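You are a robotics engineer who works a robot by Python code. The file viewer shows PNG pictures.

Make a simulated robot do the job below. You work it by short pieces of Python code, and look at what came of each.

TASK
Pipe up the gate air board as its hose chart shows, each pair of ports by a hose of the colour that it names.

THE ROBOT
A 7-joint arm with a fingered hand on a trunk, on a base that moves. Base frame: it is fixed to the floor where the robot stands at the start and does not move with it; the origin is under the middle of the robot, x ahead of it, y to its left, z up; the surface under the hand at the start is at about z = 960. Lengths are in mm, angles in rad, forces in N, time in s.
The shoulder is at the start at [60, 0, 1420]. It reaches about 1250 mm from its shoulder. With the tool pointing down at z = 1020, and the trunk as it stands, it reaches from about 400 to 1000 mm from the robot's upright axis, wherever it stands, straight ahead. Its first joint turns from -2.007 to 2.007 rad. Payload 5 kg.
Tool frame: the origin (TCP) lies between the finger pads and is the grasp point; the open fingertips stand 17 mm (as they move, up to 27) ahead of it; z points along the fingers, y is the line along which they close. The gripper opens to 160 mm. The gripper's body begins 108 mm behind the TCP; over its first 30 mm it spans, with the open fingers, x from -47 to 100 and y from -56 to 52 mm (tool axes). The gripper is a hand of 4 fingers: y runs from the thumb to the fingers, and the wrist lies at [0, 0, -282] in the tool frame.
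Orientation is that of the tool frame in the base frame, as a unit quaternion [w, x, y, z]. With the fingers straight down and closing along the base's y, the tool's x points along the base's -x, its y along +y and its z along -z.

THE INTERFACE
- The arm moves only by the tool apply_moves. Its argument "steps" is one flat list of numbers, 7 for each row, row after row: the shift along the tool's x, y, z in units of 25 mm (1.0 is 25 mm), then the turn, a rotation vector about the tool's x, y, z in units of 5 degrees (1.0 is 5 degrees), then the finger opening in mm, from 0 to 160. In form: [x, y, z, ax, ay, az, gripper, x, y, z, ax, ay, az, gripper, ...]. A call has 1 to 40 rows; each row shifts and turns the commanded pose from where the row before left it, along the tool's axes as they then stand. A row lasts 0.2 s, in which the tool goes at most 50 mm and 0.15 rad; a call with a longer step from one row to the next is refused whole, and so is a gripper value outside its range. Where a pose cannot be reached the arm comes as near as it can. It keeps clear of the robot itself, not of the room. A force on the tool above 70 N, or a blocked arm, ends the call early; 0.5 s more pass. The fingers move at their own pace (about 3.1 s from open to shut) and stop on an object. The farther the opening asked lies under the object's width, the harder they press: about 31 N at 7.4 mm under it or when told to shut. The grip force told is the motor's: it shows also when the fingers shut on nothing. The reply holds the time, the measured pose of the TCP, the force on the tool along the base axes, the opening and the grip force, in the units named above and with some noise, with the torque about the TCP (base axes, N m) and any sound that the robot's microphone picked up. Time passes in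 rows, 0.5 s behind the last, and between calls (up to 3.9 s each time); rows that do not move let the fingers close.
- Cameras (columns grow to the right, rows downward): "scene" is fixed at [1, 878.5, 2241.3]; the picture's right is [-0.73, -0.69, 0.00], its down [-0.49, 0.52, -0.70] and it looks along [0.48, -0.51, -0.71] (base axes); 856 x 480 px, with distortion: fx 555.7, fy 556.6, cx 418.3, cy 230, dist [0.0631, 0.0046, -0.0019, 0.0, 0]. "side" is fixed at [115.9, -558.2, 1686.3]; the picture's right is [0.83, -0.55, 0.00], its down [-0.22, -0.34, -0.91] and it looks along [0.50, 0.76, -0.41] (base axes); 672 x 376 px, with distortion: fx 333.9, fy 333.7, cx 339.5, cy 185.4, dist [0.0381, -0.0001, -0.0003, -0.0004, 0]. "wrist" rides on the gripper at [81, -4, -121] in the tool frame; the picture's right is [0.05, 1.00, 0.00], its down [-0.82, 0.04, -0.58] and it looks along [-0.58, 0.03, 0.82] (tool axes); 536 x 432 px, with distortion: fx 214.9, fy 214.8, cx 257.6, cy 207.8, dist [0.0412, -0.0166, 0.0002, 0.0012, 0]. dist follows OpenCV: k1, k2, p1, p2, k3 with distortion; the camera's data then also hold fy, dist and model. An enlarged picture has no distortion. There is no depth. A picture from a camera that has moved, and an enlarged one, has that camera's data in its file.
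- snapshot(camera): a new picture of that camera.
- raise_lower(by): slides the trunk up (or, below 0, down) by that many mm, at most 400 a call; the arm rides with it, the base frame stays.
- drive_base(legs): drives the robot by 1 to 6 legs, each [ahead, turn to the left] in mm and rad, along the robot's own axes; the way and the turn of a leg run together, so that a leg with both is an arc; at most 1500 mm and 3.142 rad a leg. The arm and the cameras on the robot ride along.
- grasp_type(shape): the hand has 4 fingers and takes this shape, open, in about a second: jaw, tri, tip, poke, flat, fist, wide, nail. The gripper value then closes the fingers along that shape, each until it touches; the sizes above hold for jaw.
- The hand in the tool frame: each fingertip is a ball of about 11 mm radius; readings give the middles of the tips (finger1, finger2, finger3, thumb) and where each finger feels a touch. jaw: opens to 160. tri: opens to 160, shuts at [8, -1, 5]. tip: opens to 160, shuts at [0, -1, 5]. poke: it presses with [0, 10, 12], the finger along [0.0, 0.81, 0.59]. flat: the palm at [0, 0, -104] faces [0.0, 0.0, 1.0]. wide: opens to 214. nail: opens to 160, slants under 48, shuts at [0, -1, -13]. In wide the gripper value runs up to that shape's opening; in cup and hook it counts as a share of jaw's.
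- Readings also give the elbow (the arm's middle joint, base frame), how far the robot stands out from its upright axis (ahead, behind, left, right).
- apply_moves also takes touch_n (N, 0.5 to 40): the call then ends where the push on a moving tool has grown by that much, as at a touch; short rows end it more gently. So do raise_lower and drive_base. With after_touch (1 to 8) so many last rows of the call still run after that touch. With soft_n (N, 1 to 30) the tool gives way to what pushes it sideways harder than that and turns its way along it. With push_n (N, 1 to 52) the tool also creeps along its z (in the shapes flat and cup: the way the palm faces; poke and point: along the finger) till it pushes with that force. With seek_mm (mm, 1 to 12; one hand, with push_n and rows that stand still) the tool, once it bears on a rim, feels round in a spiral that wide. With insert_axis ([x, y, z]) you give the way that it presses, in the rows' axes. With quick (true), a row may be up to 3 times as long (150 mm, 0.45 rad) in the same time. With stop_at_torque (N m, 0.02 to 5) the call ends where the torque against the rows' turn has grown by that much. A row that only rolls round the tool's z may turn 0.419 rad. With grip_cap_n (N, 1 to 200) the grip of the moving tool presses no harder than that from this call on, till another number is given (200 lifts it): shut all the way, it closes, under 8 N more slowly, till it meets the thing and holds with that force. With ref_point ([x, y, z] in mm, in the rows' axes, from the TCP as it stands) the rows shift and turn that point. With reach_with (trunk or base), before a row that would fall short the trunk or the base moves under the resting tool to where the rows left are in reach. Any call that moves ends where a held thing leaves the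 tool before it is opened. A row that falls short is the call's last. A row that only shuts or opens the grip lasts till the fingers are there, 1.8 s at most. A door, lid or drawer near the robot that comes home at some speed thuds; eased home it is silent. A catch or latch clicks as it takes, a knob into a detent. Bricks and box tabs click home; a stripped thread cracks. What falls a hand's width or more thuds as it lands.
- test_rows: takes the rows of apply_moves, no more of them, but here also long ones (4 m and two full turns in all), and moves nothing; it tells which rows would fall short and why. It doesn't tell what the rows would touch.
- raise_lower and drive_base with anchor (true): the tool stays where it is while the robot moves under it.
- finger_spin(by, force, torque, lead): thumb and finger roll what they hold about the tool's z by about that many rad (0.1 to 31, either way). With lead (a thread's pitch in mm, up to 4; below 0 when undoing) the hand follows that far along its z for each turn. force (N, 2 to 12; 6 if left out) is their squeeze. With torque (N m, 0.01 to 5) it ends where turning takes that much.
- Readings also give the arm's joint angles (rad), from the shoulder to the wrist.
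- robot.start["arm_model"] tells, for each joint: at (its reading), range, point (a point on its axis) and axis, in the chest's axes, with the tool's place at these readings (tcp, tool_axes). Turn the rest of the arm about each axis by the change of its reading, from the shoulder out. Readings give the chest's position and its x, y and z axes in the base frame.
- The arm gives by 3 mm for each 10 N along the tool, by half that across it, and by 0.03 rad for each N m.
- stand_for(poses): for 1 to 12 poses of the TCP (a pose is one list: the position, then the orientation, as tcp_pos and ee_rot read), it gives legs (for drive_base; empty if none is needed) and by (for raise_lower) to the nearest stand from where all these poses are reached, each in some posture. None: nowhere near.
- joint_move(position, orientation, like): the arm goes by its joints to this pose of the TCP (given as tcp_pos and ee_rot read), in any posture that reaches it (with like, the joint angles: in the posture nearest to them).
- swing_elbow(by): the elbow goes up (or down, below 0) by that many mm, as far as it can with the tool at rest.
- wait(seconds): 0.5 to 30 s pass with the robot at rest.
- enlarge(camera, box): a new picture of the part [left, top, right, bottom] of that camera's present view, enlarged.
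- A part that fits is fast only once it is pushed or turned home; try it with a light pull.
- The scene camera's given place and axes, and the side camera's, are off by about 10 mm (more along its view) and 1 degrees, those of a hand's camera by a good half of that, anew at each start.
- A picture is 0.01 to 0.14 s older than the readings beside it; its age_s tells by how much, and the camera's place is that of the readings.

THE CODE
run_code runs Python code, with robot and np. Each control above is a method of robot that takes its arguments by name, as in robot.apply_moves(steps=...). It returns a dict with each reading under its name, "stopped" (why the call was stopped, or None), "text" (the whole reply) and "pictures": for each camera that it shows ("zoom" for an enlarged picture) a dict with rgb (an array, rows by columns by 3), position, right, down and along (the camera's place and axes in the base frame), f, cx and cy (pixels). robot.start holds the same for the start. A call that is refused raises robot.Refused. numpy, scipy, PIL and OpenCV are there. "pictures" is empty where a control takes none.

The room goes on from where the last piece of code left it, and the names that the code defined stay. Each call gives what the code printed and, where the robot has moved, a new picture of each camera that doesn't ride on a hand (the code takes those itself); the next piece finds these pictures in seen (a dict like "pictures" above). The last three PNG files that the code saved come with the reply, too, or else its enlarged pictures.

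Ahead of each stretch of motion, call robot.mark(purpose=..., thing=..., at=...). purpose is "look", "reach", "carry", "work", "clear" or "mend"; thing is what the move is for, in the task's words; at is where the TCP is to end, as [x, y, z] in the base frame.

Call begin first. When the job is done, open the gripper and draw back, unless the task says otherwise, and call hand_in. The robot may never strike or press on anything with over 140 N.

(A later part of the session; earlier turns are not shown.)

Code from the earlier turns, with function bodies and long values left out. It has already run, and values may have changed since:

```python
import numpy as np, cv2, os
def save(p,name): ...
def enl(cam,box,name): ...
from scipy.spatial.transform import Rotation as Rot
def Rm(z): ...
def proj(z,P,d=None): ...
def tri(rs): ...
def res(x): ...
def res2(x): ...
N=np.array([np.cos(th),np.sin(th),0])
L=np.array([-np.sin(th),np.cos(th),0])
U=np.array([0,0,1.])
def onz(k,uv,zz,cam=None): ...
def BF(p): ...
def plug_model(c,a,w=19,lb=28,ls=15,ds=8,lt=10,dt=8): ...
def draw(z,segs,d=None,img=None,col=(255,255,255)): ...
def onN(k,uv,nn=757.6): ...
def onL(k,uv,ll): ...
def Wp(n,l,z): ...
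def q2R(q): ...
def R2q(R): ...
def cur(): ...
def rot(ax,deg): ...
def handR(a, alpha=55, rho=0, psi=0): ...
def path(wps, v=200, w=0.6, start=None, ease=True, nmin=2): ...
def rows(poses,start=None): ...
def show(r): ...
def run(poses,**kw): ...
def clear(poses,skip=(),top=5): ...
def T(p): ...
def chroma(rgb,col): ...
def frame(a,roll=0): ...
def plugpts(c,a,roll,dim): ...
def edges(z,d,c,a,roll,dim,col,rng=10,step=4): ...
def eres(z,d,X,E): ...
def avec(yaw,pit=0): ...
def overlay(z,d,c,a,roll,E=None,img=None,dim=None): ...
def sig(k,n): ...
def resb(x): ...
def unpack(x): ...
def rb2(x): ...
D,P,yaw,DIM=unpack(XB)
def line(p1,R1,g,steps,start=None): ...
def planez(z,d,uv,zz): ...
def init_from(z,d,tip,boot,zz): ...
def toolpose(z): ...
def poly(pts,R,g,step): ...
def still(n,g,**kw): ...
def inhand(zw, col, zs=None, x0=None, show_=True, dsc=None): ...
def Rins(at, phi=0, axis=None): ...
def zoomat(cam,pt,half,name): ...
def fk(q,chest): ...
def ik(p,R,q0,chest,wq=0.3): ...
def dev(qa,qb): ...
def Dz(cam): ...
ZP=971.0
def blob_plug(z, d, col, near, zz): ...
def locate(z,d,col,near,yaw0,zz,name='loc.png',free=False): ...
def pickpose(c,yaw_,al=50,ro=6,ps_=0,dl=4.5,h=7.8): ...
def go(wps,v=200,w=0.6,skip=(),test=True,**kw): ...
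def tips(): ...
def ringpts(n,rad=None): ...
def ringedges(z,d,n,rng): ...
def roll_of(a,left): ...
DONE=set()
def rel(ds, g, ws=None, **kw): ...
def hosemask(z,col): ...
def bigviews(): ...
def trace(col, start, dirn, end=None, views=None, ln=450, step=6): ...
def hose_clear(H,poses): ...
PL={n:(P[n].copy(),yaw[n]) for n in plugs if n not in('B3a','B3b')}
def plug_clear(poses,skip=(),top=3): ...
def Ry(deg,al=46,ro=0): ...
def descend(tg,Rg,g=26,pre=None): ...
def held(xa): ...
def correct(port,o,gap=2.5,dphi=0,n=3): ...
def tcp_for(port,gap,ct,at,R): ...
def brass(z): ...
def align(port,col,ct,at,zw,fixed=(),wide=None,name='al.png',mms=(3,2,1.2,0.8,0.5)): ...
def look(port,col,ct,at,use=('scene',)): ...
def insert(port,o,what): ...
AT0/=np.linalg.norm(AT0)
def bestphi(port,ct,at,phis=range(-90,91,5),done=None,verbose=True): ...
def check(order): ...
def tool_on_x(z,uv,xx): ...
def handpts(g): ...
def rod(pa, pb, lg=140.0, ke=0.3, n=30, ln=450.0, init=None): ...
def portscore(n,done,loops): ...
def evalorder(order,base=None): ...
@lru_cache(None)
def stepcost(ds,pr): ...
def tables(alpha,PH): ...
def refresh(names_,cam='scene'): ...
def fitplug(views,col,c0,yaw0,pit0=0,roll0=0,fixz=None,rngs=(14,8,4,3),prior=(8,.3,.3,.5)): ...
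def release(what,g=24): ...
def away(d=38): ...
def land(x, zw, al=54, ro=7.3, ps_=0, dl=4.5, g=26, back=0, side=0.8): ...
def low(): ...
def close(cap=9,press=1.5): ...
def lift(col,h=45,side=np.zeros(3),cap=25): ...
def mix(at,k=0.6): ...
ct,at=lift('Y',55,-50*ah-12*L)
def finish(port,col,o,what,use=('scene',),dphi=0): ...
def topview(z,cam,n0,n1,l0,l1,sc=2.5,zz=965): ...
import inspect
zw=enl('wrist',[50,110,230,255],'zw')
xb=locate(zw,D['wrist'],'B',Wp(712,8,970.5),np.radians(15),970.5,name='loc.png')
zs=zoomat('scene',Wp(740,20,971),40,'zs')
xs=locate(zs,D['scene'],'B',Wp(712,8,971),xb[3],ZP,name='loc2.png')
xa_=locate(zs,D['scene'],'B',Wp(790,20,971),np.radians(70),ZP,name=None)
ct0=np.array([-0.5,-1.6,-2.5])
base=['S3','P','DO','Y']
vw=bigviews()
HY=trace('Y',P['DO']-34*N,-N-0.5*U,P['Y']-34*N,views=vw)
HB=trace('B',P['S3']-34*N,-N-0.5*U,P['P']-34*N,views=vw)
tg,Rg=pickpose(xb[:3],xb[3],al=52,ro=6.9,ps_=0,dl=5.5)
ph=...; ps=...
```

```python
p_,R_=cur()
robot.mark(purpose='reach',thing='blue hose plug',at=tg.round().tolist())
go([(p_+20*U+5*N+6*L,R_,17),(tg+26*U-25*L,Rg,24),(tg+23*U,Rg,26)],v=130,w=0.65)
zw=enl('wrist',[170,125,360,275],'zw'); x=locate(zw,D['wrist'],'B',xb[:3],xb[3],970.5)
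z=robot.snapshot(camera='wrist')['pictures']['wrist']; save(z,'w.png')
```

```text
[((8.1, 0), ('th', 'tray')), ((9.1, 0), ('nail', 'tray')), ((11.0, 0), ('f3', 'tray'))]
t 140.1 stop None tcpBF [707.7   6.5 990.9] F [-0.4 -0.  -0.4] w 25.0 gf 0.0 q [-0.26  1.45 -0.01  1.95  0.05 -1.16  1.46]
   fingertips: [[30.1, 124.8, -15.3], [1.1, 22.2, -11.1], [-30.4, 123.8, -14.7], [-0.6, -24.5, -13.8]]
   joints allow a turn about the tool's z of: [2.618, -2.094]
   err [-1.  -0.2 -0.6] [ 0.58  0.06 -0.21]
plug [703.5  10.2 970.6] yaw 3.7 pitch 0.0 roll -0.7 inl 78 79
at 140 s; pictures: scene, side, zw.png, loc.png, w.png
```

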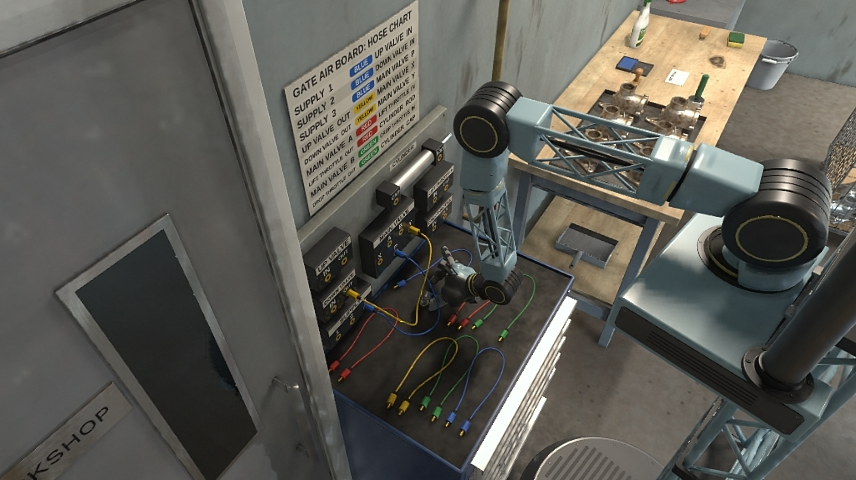

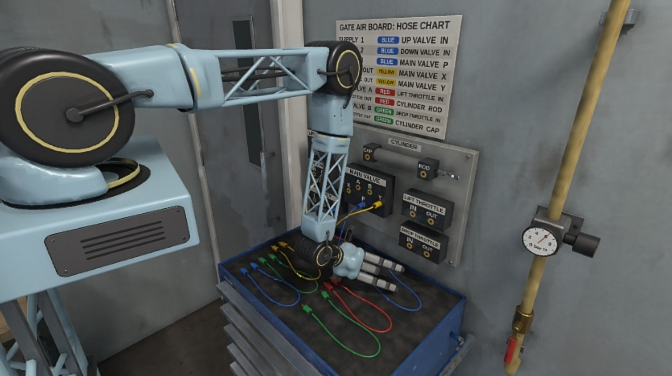

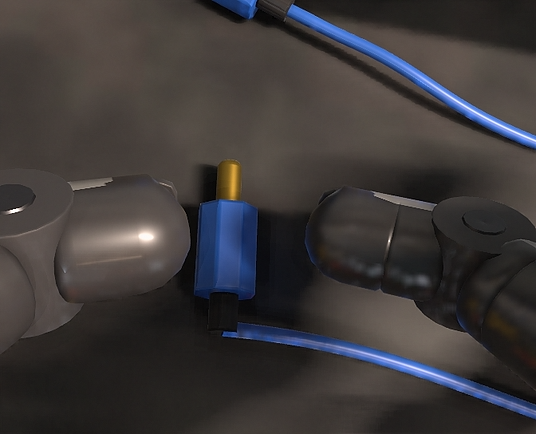

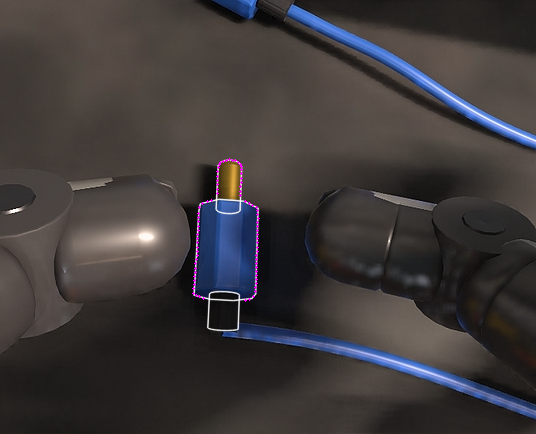

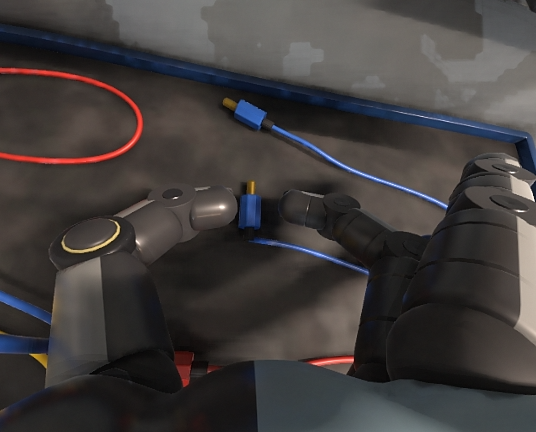

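```python
land(x,zw,al=52,ro=6.9,ps_=0,dl=5.5,side=2.0)
print(low())
if low()<978: close(); del PL['B2b']
zw=enl('wrist',[170,125,360,275],'zw')
```

```text
shift [0.5 0.4 0. ] h 22.1 turn 0.0
t 142.5 stop stopped in row 9: the force on the tool changed by as much as was asked; the commanded pose now lies on the row's line, as far along as the tool got tcpBF [708.5   8.5 967.9] F [1.  0.5 1.4] w 25.3 gf 0.0 q [-0.26  1.49 -0.    1.9   0.06 -1.16  1.44]
   fingertips: [[30.1, 124.8, -15.3], [1.1, 22.2, -11.1], [-30.4, 123.8, -14.7], [0.4, -25.7, -14.2]]
   touch: [-, -, [-36.8, 124.0, -10.2], -]
   joints allow a turn about the tool's z of: [2.443, -1.92]
   stopped in row 9: the force on the tool changed by as much as was asked; the commanded pose now lies on the row's line, as far along as the tool got
tips [[724.5, -110.5, 1015.9], [702.1, -13.2, 978.3], [688.1, -118.2, 968.2], [695.5, 34.1, 973.8]]
976.0298420188346
t 144.7 stop None tcpBF [709.1   6.6 968.4] F [-1.5 -1.4  6.8] w 8.6 gf 9.2 q [-0.26  1.49 -0.01  1.9   0.08 -1.16  1.44]
   mean force: [-0.8, -0.86, 5.73]
   fingertips: [[30.7, 105.6, 0.4], [-0.3, 12.8, -11.3], [-30.0, 122.9, -13.5], [-0.5, -19.5, -14.5]]
   touch: [-, [-0.7, 5.4, -5.5], [-37.0, 122.2, -8.2], [-2.8, -10.2, -7.5]]
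   joints allow a turn about the tool's z of: [2.443, -1.92]
tips [[736.0, -93.2, 1005.9], [701.0, -5.8, 976.8], [689.2, -119.0, 969.5], [695.9, 26.1, 974.4]]
at 145 s; pictures: scene, side, zw.png
```

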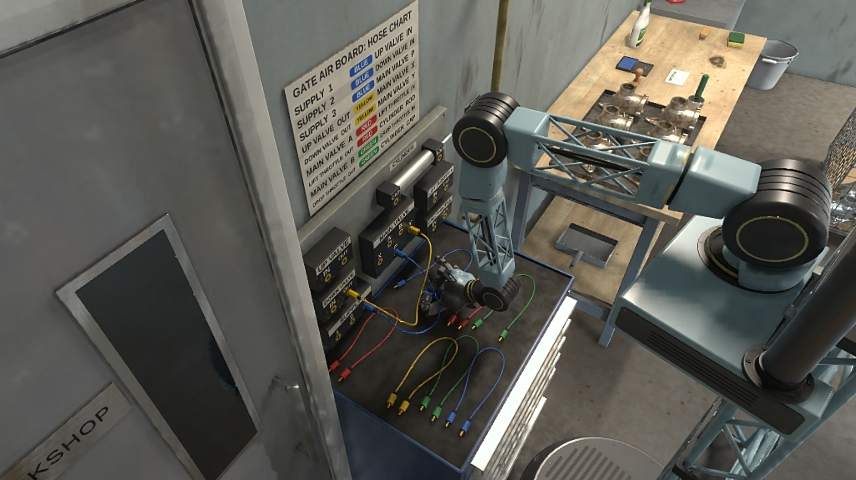

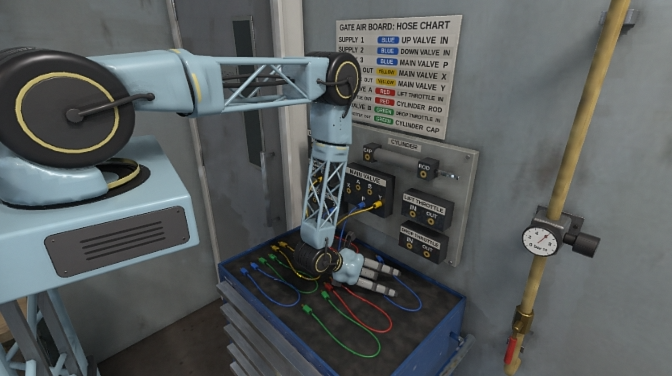

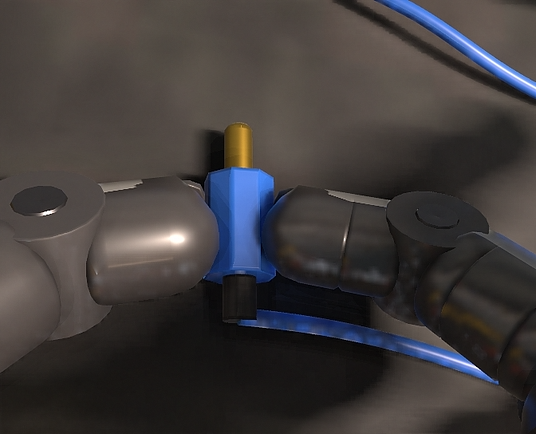

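```python
robot.mark(purpose='carry',thing='blue hose plug to SUPPLY 1',at=(P['S1']-30*N).round().tolist())
ct,at=lift('B',55,-40*L-45*N); print(ct,at)
am=mix(at,0.5); bestphi('S1',ct,am,phis=range(-110,-50,5))
z=robot.snapshot(camera='wrist')['pictures']['wrist']; save(z,'w.png')
```

```text
t 146.2 stop None tcpBF [ 664.   -33.  1020.3] F [-0.3 -0.1  0.1] w 6.7 gf 11.6 q [-0.2   1.41 -0.04  2.08 -0.02 -1.26  1.48]
   fingertips: [[29.6, 96.7, 4.1], [0.8, 13.1, -11.2], [-29.3, 99.9, 1.8], [-0.6, -18.5, -14.0]]
   touch: [-, [-1.1, 7.8, -3.9], -, [-3.1, -9.4, -6.0]]
   joints allow a turn about the tool's z of: [2.618, -2.094]
in hand c [ 0.3 -0.3 -4.5] alpha 50.1 side -2.2 sd [0.1 0.  0.2] [0.1 0.3] off [0. 0. 0.] n 110 0
[ 0.27430326 -0.32014417 -4.53950869] [ 0.64100479 -0.03868925  0.76652937]
S1 -110:10 -105:9 -100:9 -95:10 -90:12 -85:12 -80:13 -75:14 -70:14 -65:10 -60:7 -55:5
at 146 s; pictures: scene, side, ih.png, w.png
```

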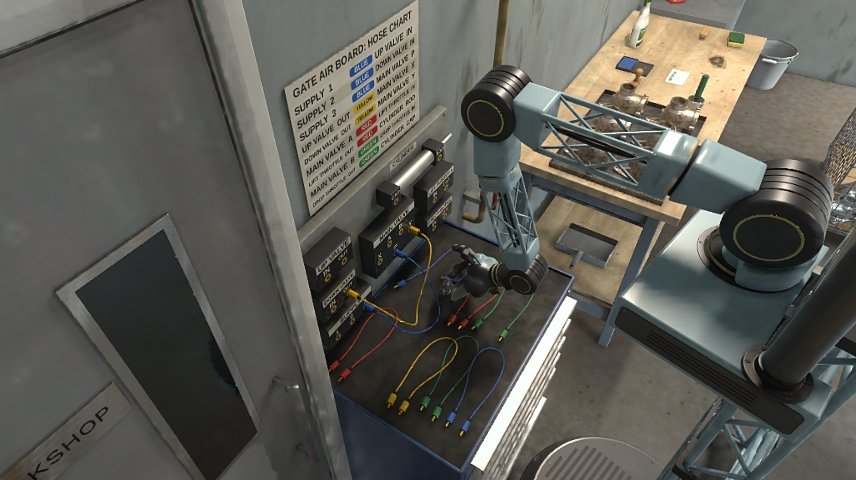

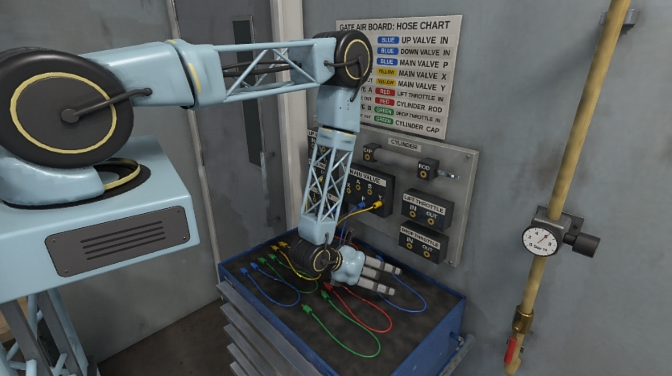

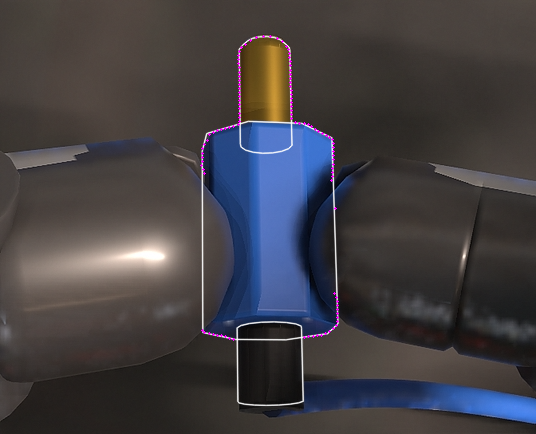

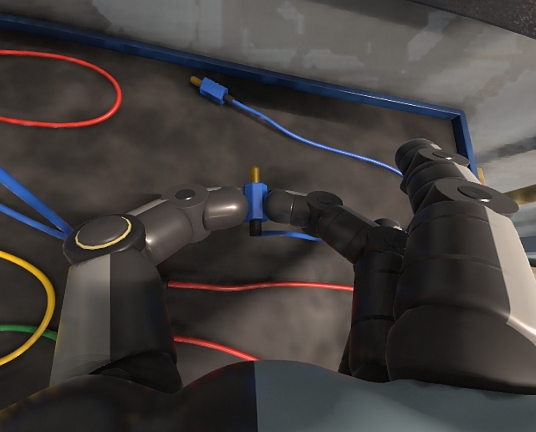

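```python
phi=-70
Ri=Rins(am,phi); pre=tcp_for('S1',9,ct,am,Ri); p_,R_=cur()
R1_=Rins(am,-25); R2_=Rins(am,-55)
for Nn,zz_ in ((520,1375),(545,1385),(570,1400)):
    wp=[(Wp(590,-50,1130),R1_,0),(Wp(Nn,-25,zz_),R2_,0)]
    ps=path(wp,v=220,w=0.65); print(len(ps),robot.test_rows(steps=rows(ps))['text'][:300]); print(hose_clear(HY,ps),hose_clear(HB,ps))
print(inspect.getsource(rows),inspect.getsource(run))
```

```text
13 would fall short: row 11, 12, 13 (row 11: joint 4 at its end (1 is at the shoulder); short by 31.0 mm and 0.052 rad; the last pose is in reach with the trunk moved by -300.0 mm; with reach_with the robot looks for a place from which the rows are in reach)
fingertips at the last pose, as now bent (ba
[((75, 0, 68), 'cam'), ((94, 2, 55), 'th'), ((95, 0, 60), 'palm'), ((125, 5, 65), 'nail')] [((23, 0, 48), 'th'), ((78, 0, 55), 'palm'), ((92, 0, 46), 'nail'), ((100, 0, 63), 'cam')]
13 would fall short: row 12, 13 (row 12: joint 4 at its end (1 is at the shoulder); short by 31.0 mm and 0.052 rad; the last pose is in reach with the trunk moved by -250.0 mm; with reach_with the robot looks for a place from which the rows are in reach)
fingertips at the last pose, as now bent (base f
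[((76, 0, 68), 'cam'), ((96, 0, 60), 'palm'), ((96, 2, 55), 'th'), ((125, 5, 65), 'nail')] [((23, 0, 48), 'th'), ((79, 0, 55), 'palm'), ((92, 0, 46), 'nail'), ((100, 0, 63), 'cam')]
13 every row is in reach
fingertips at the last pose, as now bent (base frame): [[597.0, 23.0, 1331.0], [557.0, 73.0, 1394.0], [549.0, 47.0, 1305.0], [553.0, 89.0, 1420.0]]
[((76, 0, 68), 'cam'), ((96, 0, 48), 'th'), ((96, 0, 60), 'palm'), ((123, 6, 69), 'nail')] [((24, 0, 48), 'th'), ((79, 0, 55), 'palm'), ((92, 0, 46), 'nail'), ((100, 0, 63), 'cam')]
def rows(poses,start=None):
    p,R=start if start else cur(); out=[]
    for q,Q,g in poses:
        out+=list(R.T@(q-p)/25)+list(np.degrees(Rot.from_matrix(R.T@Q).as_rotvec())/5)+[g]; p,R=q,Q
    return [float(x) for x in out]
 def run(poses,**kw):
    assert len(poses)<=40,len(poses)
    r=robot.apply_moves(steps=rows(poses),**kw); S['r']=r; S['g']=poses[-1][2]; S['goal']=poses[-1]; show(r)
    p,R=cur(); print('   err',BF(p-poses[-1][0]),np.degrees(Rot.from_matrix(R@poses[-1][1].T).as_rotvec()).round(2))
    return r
at 146 s; pictures: scene, side
```

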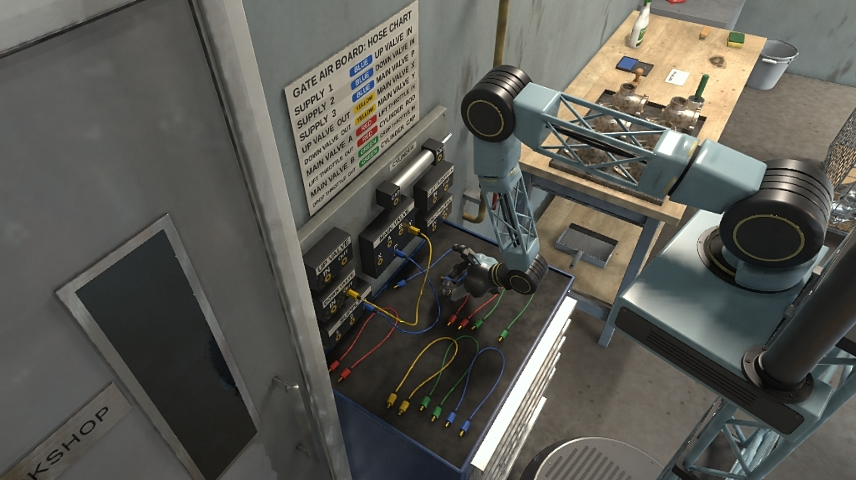

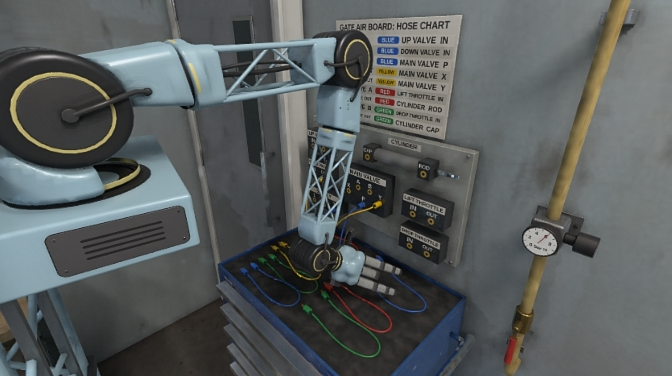

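```python
go([(Wp(595,-50,1130),R1_,0),(Wp(572,-25,1388),R2_,0)],v=210,w=0.65)
a,b=bigviews(); save(a,'a.png'); save(b,'b.png')
```

```text
[((36.3, 0), ('f3', 'tray')), ((60.1, 0), ('nail', 'tray')), ((62.5, 0), ('th', 'tray'))]
t 149.5 stop None tcpBF [ 571.3  -22.8 1385.3] F [-0.4  0.2  0.5] w 5.2 gf 11.4 q [ 0.4   0.69  0.11  2.54 -1.13 -1.1   2.57]
   fingertips: [[29.4, 92.2, 4.6], [0.8, 13.1, -11.2], [-29.9, 91.8, 4.7], [-0.6, -18.5, -14.0]]
   touch: [-, [-2.5, 5.8, -2.3], -, [-1.9, -10.8, -2.8]]
   joints allow a turn about the tool's z of: [3.142, -6.109]
   err [-0.7  2.2 -2.7] [-0.68 -0.23  0.06]
at 150 s; pictures: scene, side, a.png, b.png
```

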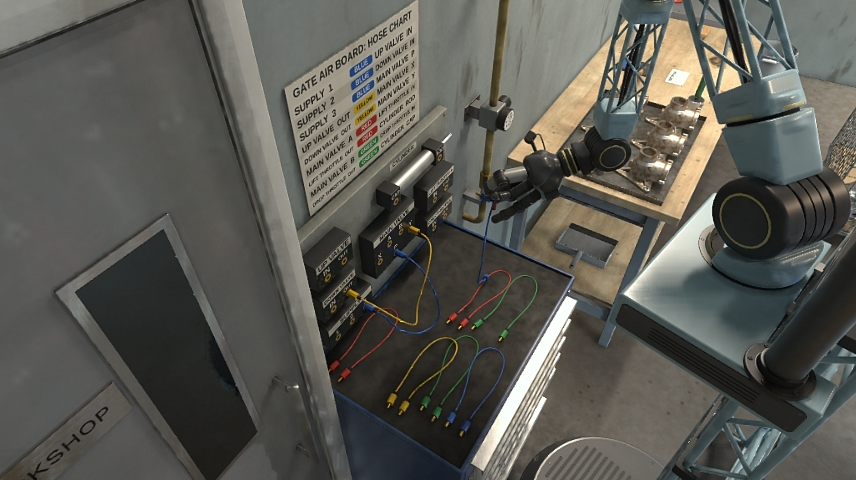

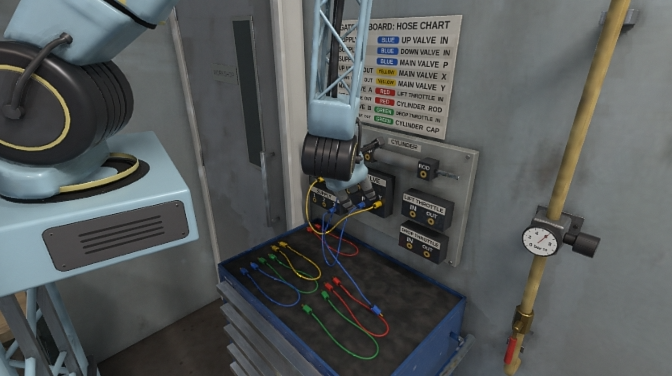

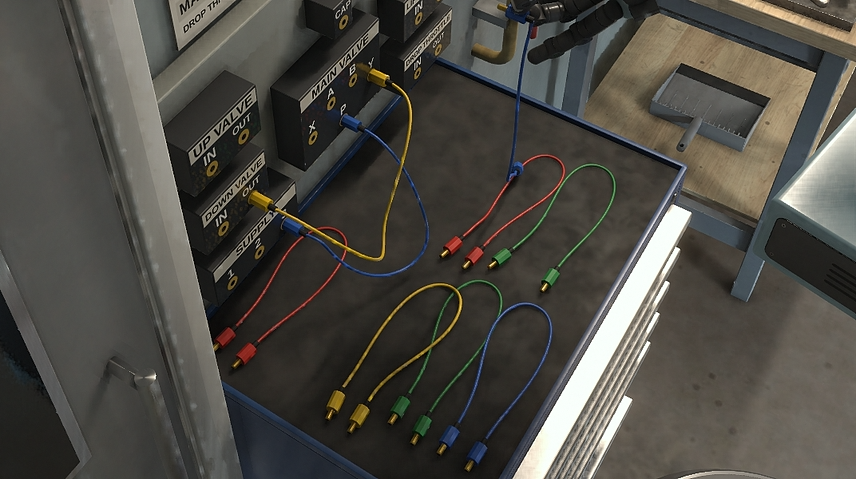

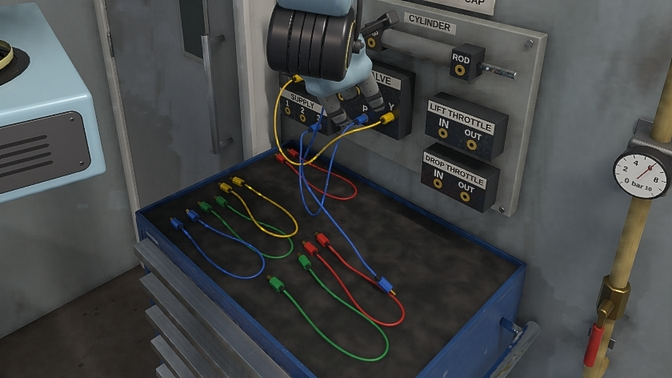

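```python
def tri(obs):
    A=np.zeros((3,3)); b_=np.zeros(3)
    for z,cam,uv in obs:
        # ray by local inversion of proj
        X=z['position']+800*np.array(z['along'])
        for _ in range(8):
            e=np.array(uv)-proj(z,X,D[cam]); X=X+(e[0]*np.array(z['right'])+e[1]*np.array(z['down']))*800/z['f']
        X2=z['position']+1600*np.array(z['along'])
        for _ in range(8):
            e=np.array(uv)-proj(z,X2,D[cam]); X2=X2+(e[0]*np.array(z['right'])+e[1]*np.array(z['down']))*1600/z['f']
        d=(X2-X)/np.linalg.norm(X2-X); M=np.eye(3)-np.outer(d,d); A+=M; b_+=M@X
    return np.linalg.solve(A,b_)
print(BF(tri([(a,'scene',(516,169)),(b,'side',(385,285))])))
a,b=bigviews(); save(a,'a.png'); save(b,'b.png')
z=robot.snapshot(camera='wrist')['pictures']['wrist']; save(z,'w.png')
```

```text
[ 589.4 -127.9  978.5]
at 152 s; pictures: a.png, b.png, w.png
```

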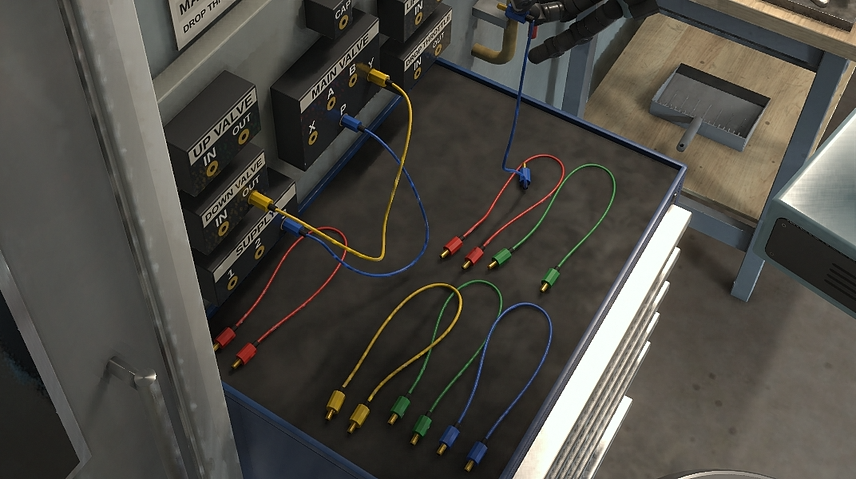

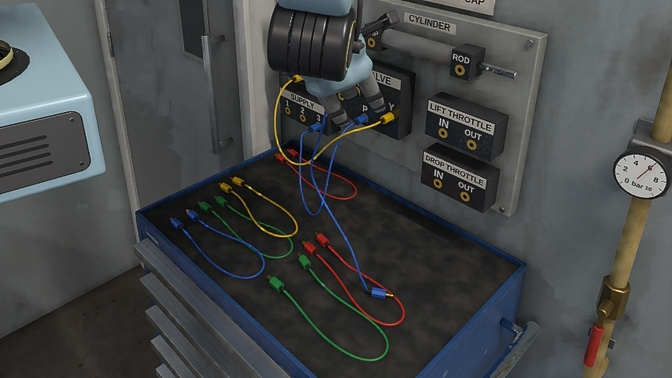

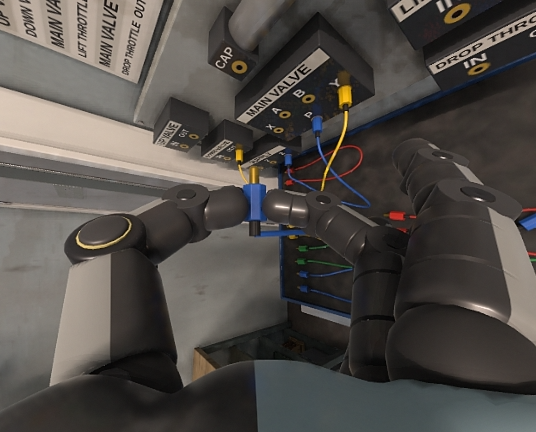

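```python
R2_=Rins(am,-60)
go([(Wp(610,-12,1418),R2_,0),(Wp(690,12,1426),R2_,0)],v=130,w=0.65)
a,b=bigviews(); save(a,'a.png'); save(b,'b.png')
```

```text
[((35.8, 7), ('f1', 'CYL')), ((71.5, 7), ('f2', 'CYL')), ((75.6, 7), ('f1', 'MAIN'))]
t 154.0 stop None tcpBF [ 692.    10.1 1429.2] F [-0.1 -0.6 -1.2] w 5.3 gf 11.5 q [ 0.32  0.67  0.21  2.33 -1.09 -1.01  2.86]
   fingertips: [[30.3, 95.3, 5.2], [0.8, 13.1, -11.2], [-30.1, 93.9, 5.0], [-0.6, -18.5, -14.0]]
   touch: [-, [-1.7, 6.8, -2.2], -, [-1.9, -11.0, -2.4]]
   joints allow a turn about the tool's z of: [0.175, -6.283]
   err [ 2.  -1.9  3.2] [ 0.71 -0.24 -0.25]
at 154 s; pictures: scene, side, a.png, b.png
```

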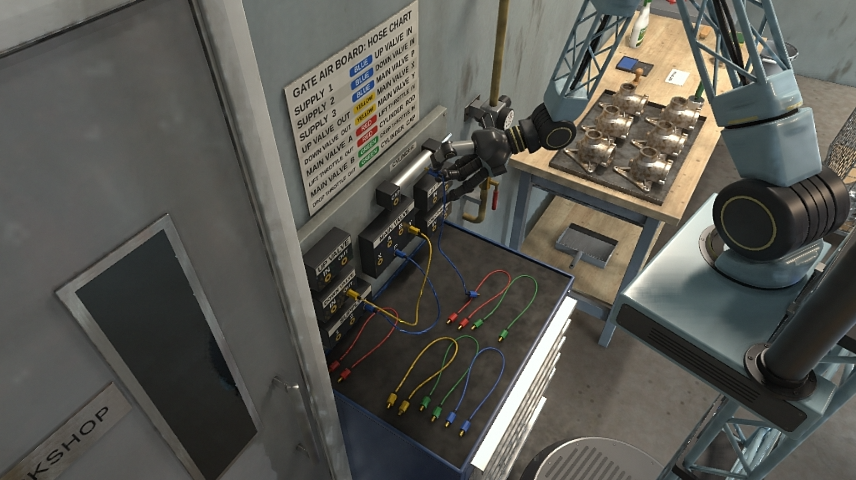

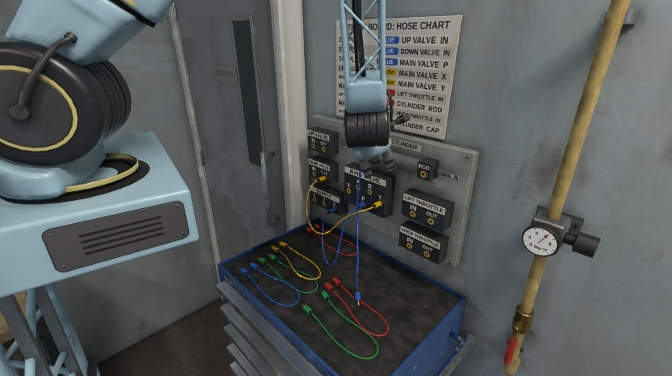

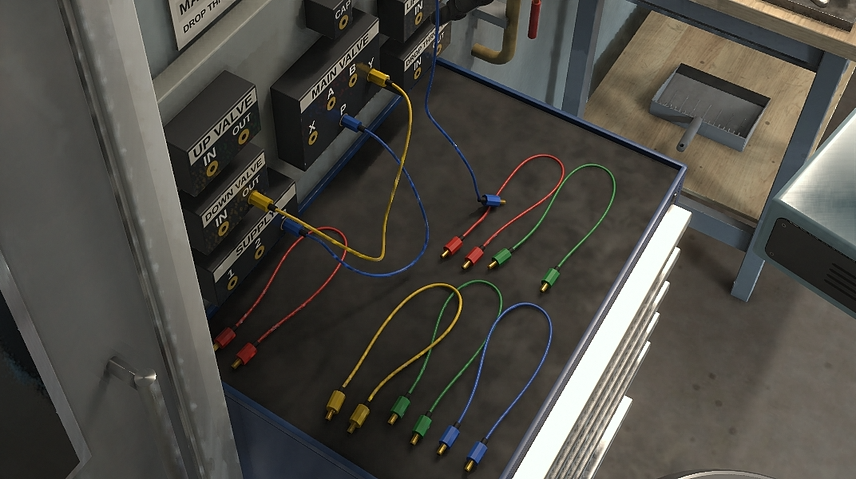

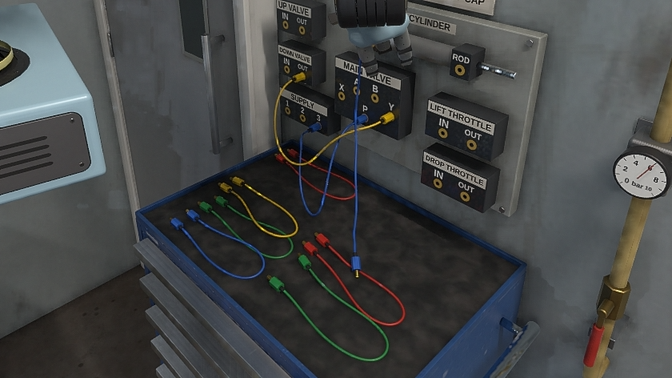

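```python
print(BF(tri([(a,'scene',(490,201)),(b,'side',(356,263))])))
a,b=bigviews(); save(a,'a.png'); save(b,'b.png')
p_,R_=cur()
H=trace('B',p_+R_@(ct-22*at),-U,views=(a,b)); print(np.array([BF(h) for h in H[::6]]).round().tolist())
```

```text
[593.6 -53.5 977.9]
[[667.0, 6.0, 1432.0], [661.0, 6.0, 1396.0], [660.0, 8.0, 1361.0], [659.0, 10.0, 1325.0], [660.0, 12.0, 1289.0], [662.0, 14.0, 1253.0], [667.0, 16.0, 1218.0], [664.0, 13.0, 1182.0], [652.0, 1.0, 1151.0], [637.0, -11.0, 1120.0], [628.0, -21.0, 1087.0], [616.0, -29.0, 1054.0], [610.0, -35.0, 1019.0]]
at 155 s; pictures: a.png, b.png, tr.png
```

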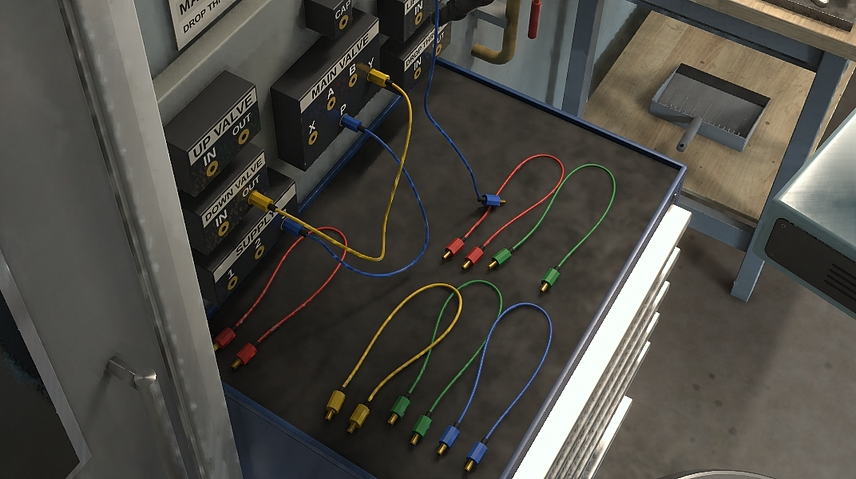

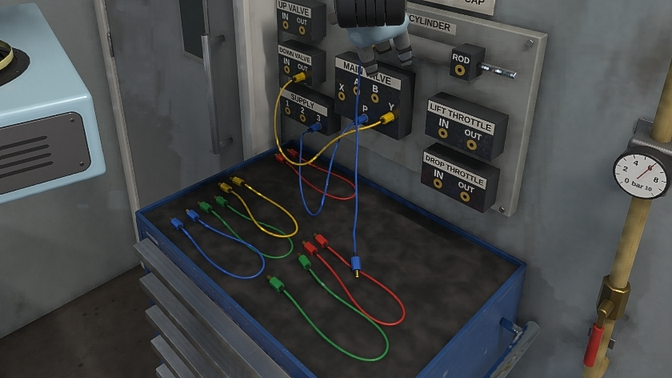

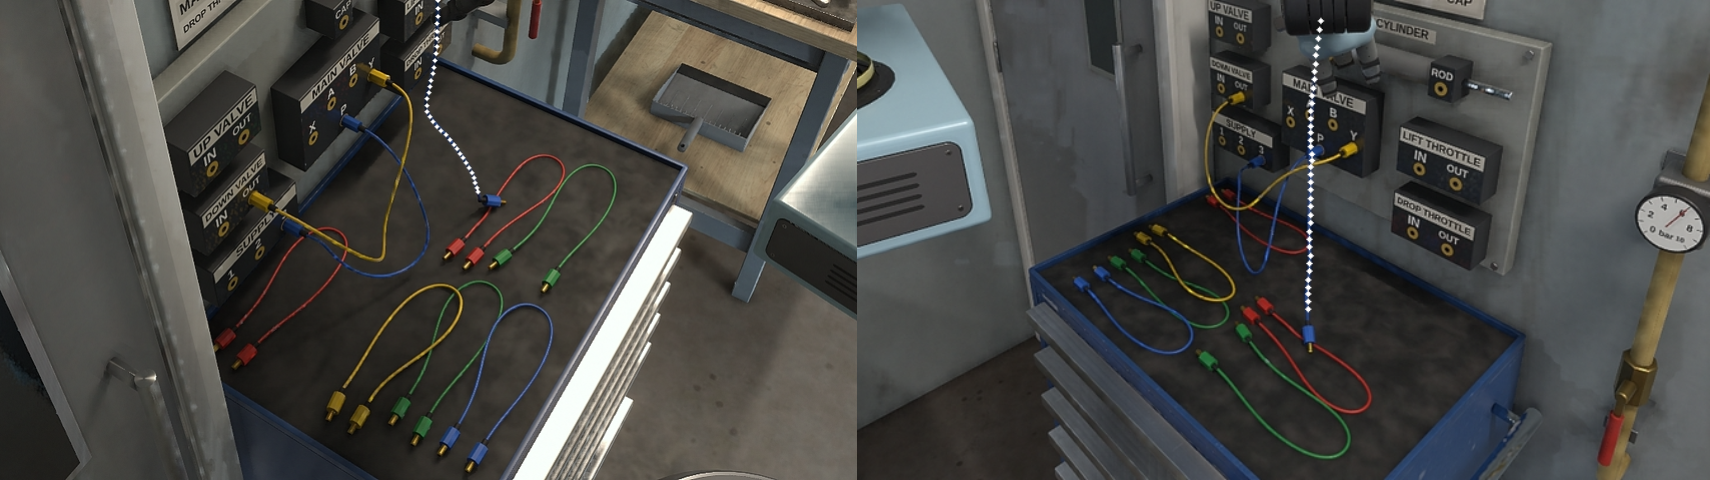

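```python
R3_=Rins(am,-50)
go([(Wp(700,-2,1456),Rins(am,-55),0),(Wp(722,-16,1466),R3_,0)],v=70,w=0.4)
a,b=bigviews(); save(a,'a.png'); save(b,'b.png')
```

```text
[((17.7, 6), ('f1', 'CYL')), ((45.8, 6), ('f3', 'CYL')), ((48.2, 6), ('f1', 'plate'))]
t 157.0 stop None tcpBF [ 721.6  -14.7 1464.5] F [-0.2  1.  -0.2] w 5.3 gf 11.1 q [ 0.29  0.54  0.19  2.27 -1.15 -0.82  2.92]
   fingertips: [[30.3, 95.3, 5.2], [0.8, 13.1, -11.2], [-30.1, 93.9, 5.0], [-0.6, -18.5, -14.0]]
   touch: [-, [-2.2, 5.7, -2.2], -, [-2.1, -10.3, -1.6]]
   joints allow a turn about the tool's z of: [3.142, -6.109]
   err [-0.4  1.3 -1.5] [-0.48  0.08  0.08]
at 157 s; pictures: scene, side, a.png, b.png
```

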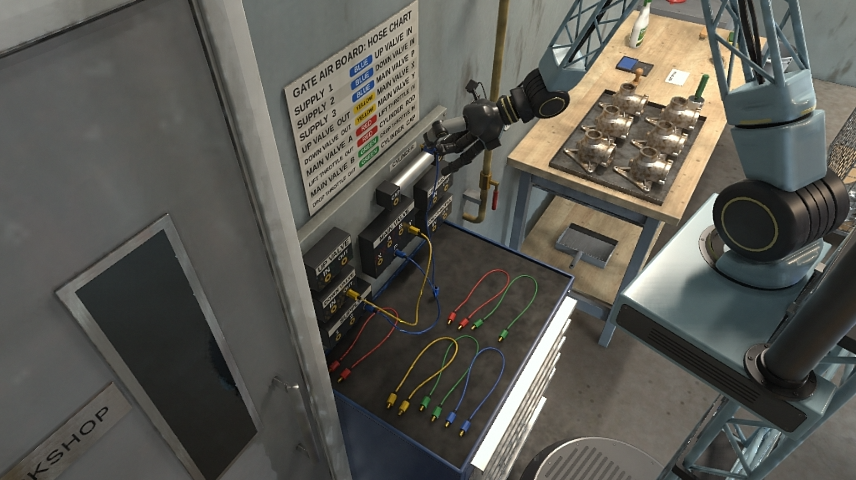

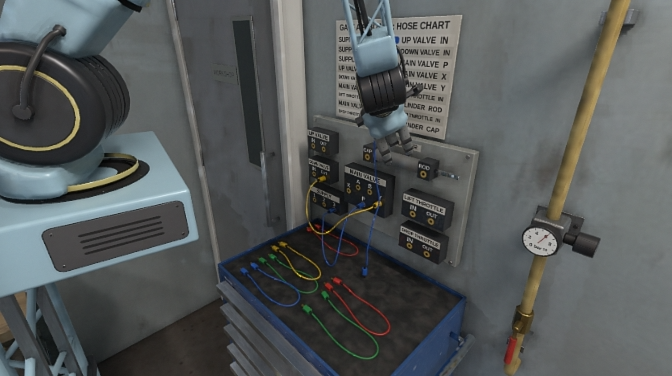

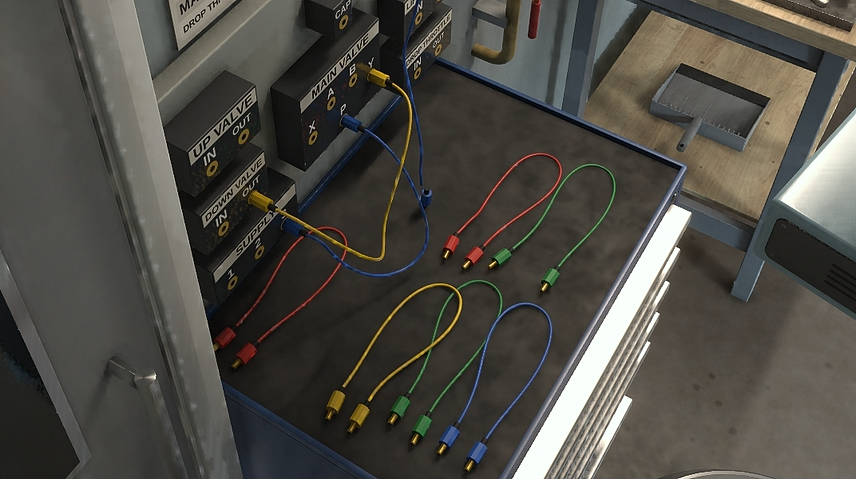

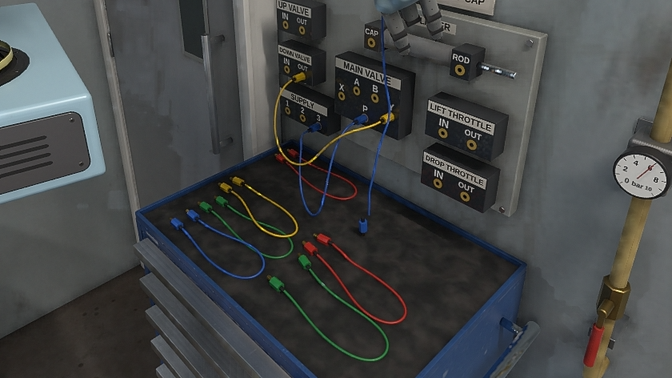

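```python
print(BF(tri([(a,'scene',(426,200)),(b,'side',(363,227))])))
za=zoomat('scene',Wp(670,0,1000),45,'zs'); zb=zoomat('side',Wp(670,0,1000),35,'zd')
```

```text
[6.726e+02 4.000e-01 9.859e+02]
at 159 s; pictures: zs.png, zd.png
```

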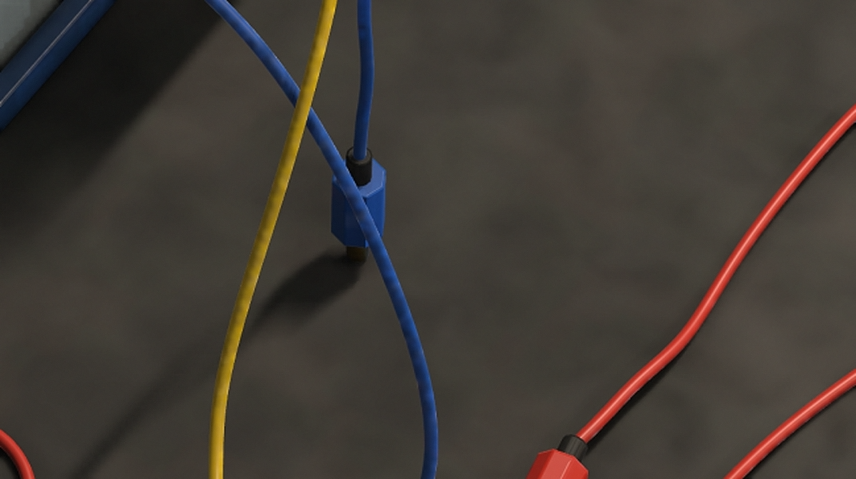

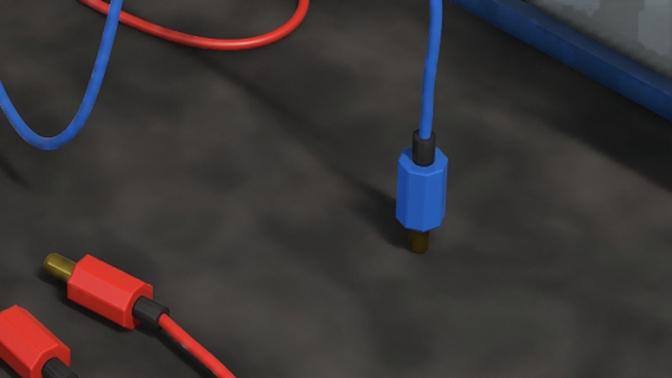

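```python
phi=-68; Ri=Rins(am,phi); pre=tcp_for('S1',9,ct,am,Ri)
wp=[(Wp(655,-24,1460),R3_,0),(Wp(595,-28,1405),R3_,0),(Wp(575,110,1290),Rins(am,-58),0),(Wp(610,305,1150),Ri,0),(pre-30*N+6*L,Ri,0),(pre,Ri,0)]
ps=path(wp,v=180,w=0.65); print(len(ps),hose_clear(HY,ps),hose_clear(HB,ps),plug_clear(ps))
go(wp,v=180,w=0.65)
o1,o2=look('S1','B',ct,am,use=('scene',))
```

```text
23 [((-12, 20, 21), 'palm'), ((-4, 15, 29), 'f1'), ((-1, 22, 23), 'wr'), ((7, 22, 14), 'th')] [((4, 22, 7), 'f1'), ((11, 22, 6), 'palm'), ((34, 22, 8), 'f2'), ((47, 22, 2), 'cam')] [((34.2, 22), ('f1', 'S3')), ((36.1, 22), ('f3', 'R1b')), ((41.6, 22), ('palm', 'S3'))]
[((23.5, 22), ('nail', 'SUP')), ((24.6, 0), ('f1', 'CYL')), ((26.9, 22), ('th', 'SUP'))]
t 164.3 stop None tcpBF [ 726.6  328.6 1106.3] F [-0.4 -0.5 -0.6] w 2.9 gf 10.6 q [-0.08  1.5   0.44  1.85 -0.61 -1.14  2.4 ]
   fingertips: [[29.9, 91.9, 4.8], [0.6, 13.5, -9.8], [-30.5, 92.3, 5.9], [-0.4, -17.8, -12.5]]
   touch: [-, [-1.7, 5.8, -1.5], -, [-1.8, -10.1, -1.0]]
   joints allow a turn about the tool's z of: [1.222, -4.189]
   err [-2.2  1.8  2.9] [0.28 0.43 0.25]
tip-port [-9.89  4.05  1.45] yaw -4.9 pitch 1.0 board off [ 0.9 -3.2 -2.5] [(83, {'S1': 48}), (0, {'S1': 48, 'S2': 48})]
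tip-port [-10.3    3.14   1.85] yaw -3.7 pitch 0.3 board off [ 0.9 -3.1 -2.5] [(81, {'S1': 48}), (0, {'S1': 48, 'S2': 48}), (77, {})]
at 164 s; pictures: scene, side, al.png
```

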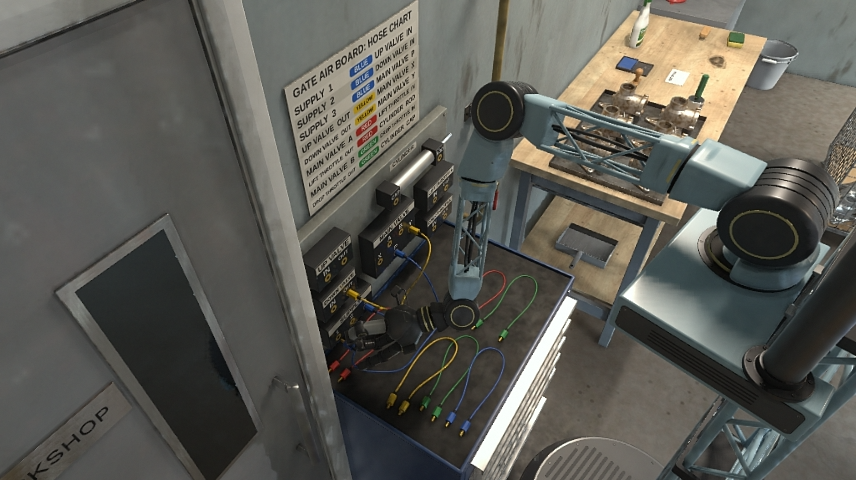

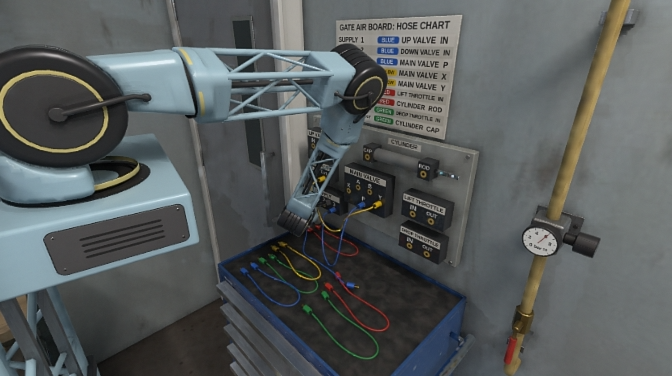

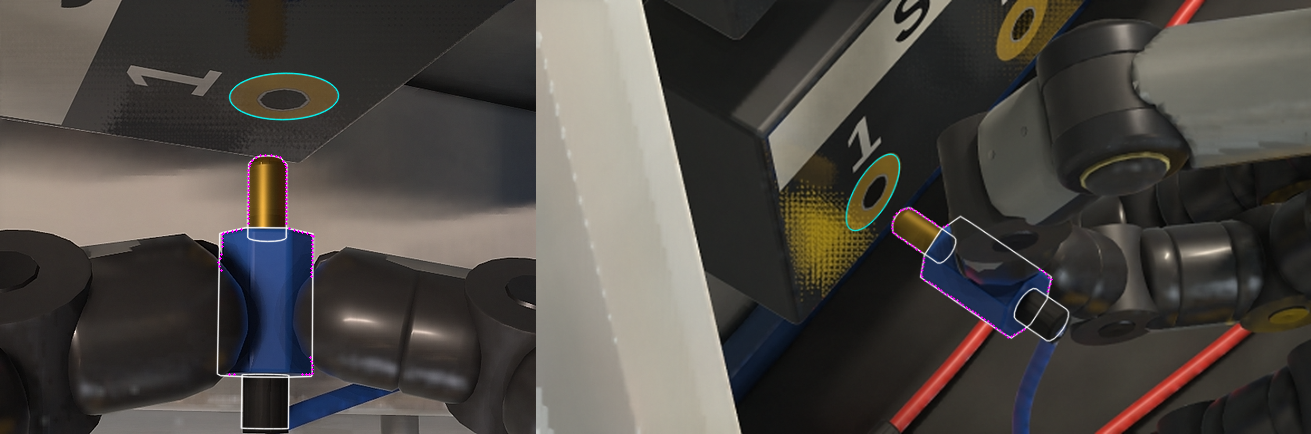

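```python
o1,o2=finish('S1','B',o2,('blue','SUPPLY 1'),use=('scene',))
print(DONE)
```

```text
held [-0.4 -0.6 -2.8] alpha 41.6 move [ 7.2 -4.7 -1.7] turn 3.7
t 165.5 stop None tcpBF [ 733.5  323.4 1104.3] F [ 0.1 -0.2 -0.4] w 3.2 gf 11.5 q [-0.06  1.49  0.43  1.82 -0.69 -1.09  2.44]
   fingertips: [[30.5, 94.2, 4.0], [0.6, 13.5, -9.8], [-28.8, 94.1, 5.3], [-0.4, -17.8, -12.5]]
   touch: [-, [-1.4, 5.5, -0.5], -, [-2.1, -9.7, -0.9]]
   joints allow a turn about the tool's z of: [1.222, -4.363]
tip-port [-2.58  0.34 -0.26] yaw -2.1 pitch 1.2 board off [ 1.9 -3.7 -2.9] [(82, {'S1': 38, 'S2': 23}), (0, {'S1': 36, 'S2': 48})]
tip-port [-3.09 -0.83  0.25] yaw -0.5 pitch 0.4 board off [ 2.  -3.6 -2.9] [(78, {'S1': 38, 'S2': 22}), (0, {'S1': 36, 'S2': 48}), (76, {})]
t 167.7 stop stopped in row 7: the force on the tool changed by as much as was asked; the commanded pose now lies on the row's line, as far along as the tool got tcpBF [ 742.5  323.1 1104.1] F [-0.5  0.2  0.8] w 1.2 gf 24.0 q [-0.06  1.49  0.43  1.8  -0.7  -1.07  2.46]
   fingertips: [[29.9, 94.4, 3.6], [0.6, 13.5, -9.8], [-29.6, 94.9, 5.0], [0.1, -17.4, -12.9]]
   touch: [-, [-2.3, 6.0, -0.2], -, [-1.0, -9.4, -0.2]]
   joints allow a turn about the tool's z of: [1.222, -4.363]
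   stopped in row 7: the force on the tool changed by as much as was asked; the commanded pose now lies on the row's line, as far along as the tool got
depth 5.9
t 169.6 stop None tcpBF [ 750.7  323.7 1104. ] F [-13.   -1.2   0.5] w 2.1 gf 24.9 q [-0.05  1.49  0.44  1.78 -0.71 -1.05  2.47]
   fingertips: [[30.1, 94.0, 4.9], [0.6, 13.5, -9.8], [-30.3, 94.1, 4.2], [0.1, -17.4, -12.9]]
   touch: [-, [-2.1, 5.7, 0.4], -, [-1.8, -9.1, -1.2]]
   joints allow a turn about the tool's z of: [1.222, -4.363]
   heard: snap
depth 14.1
SNAP S1
{'P', 'Y', 'S1', 'DO', 'S3'}
at 170 s; pictures: scene, side, al.png, zw.png
```

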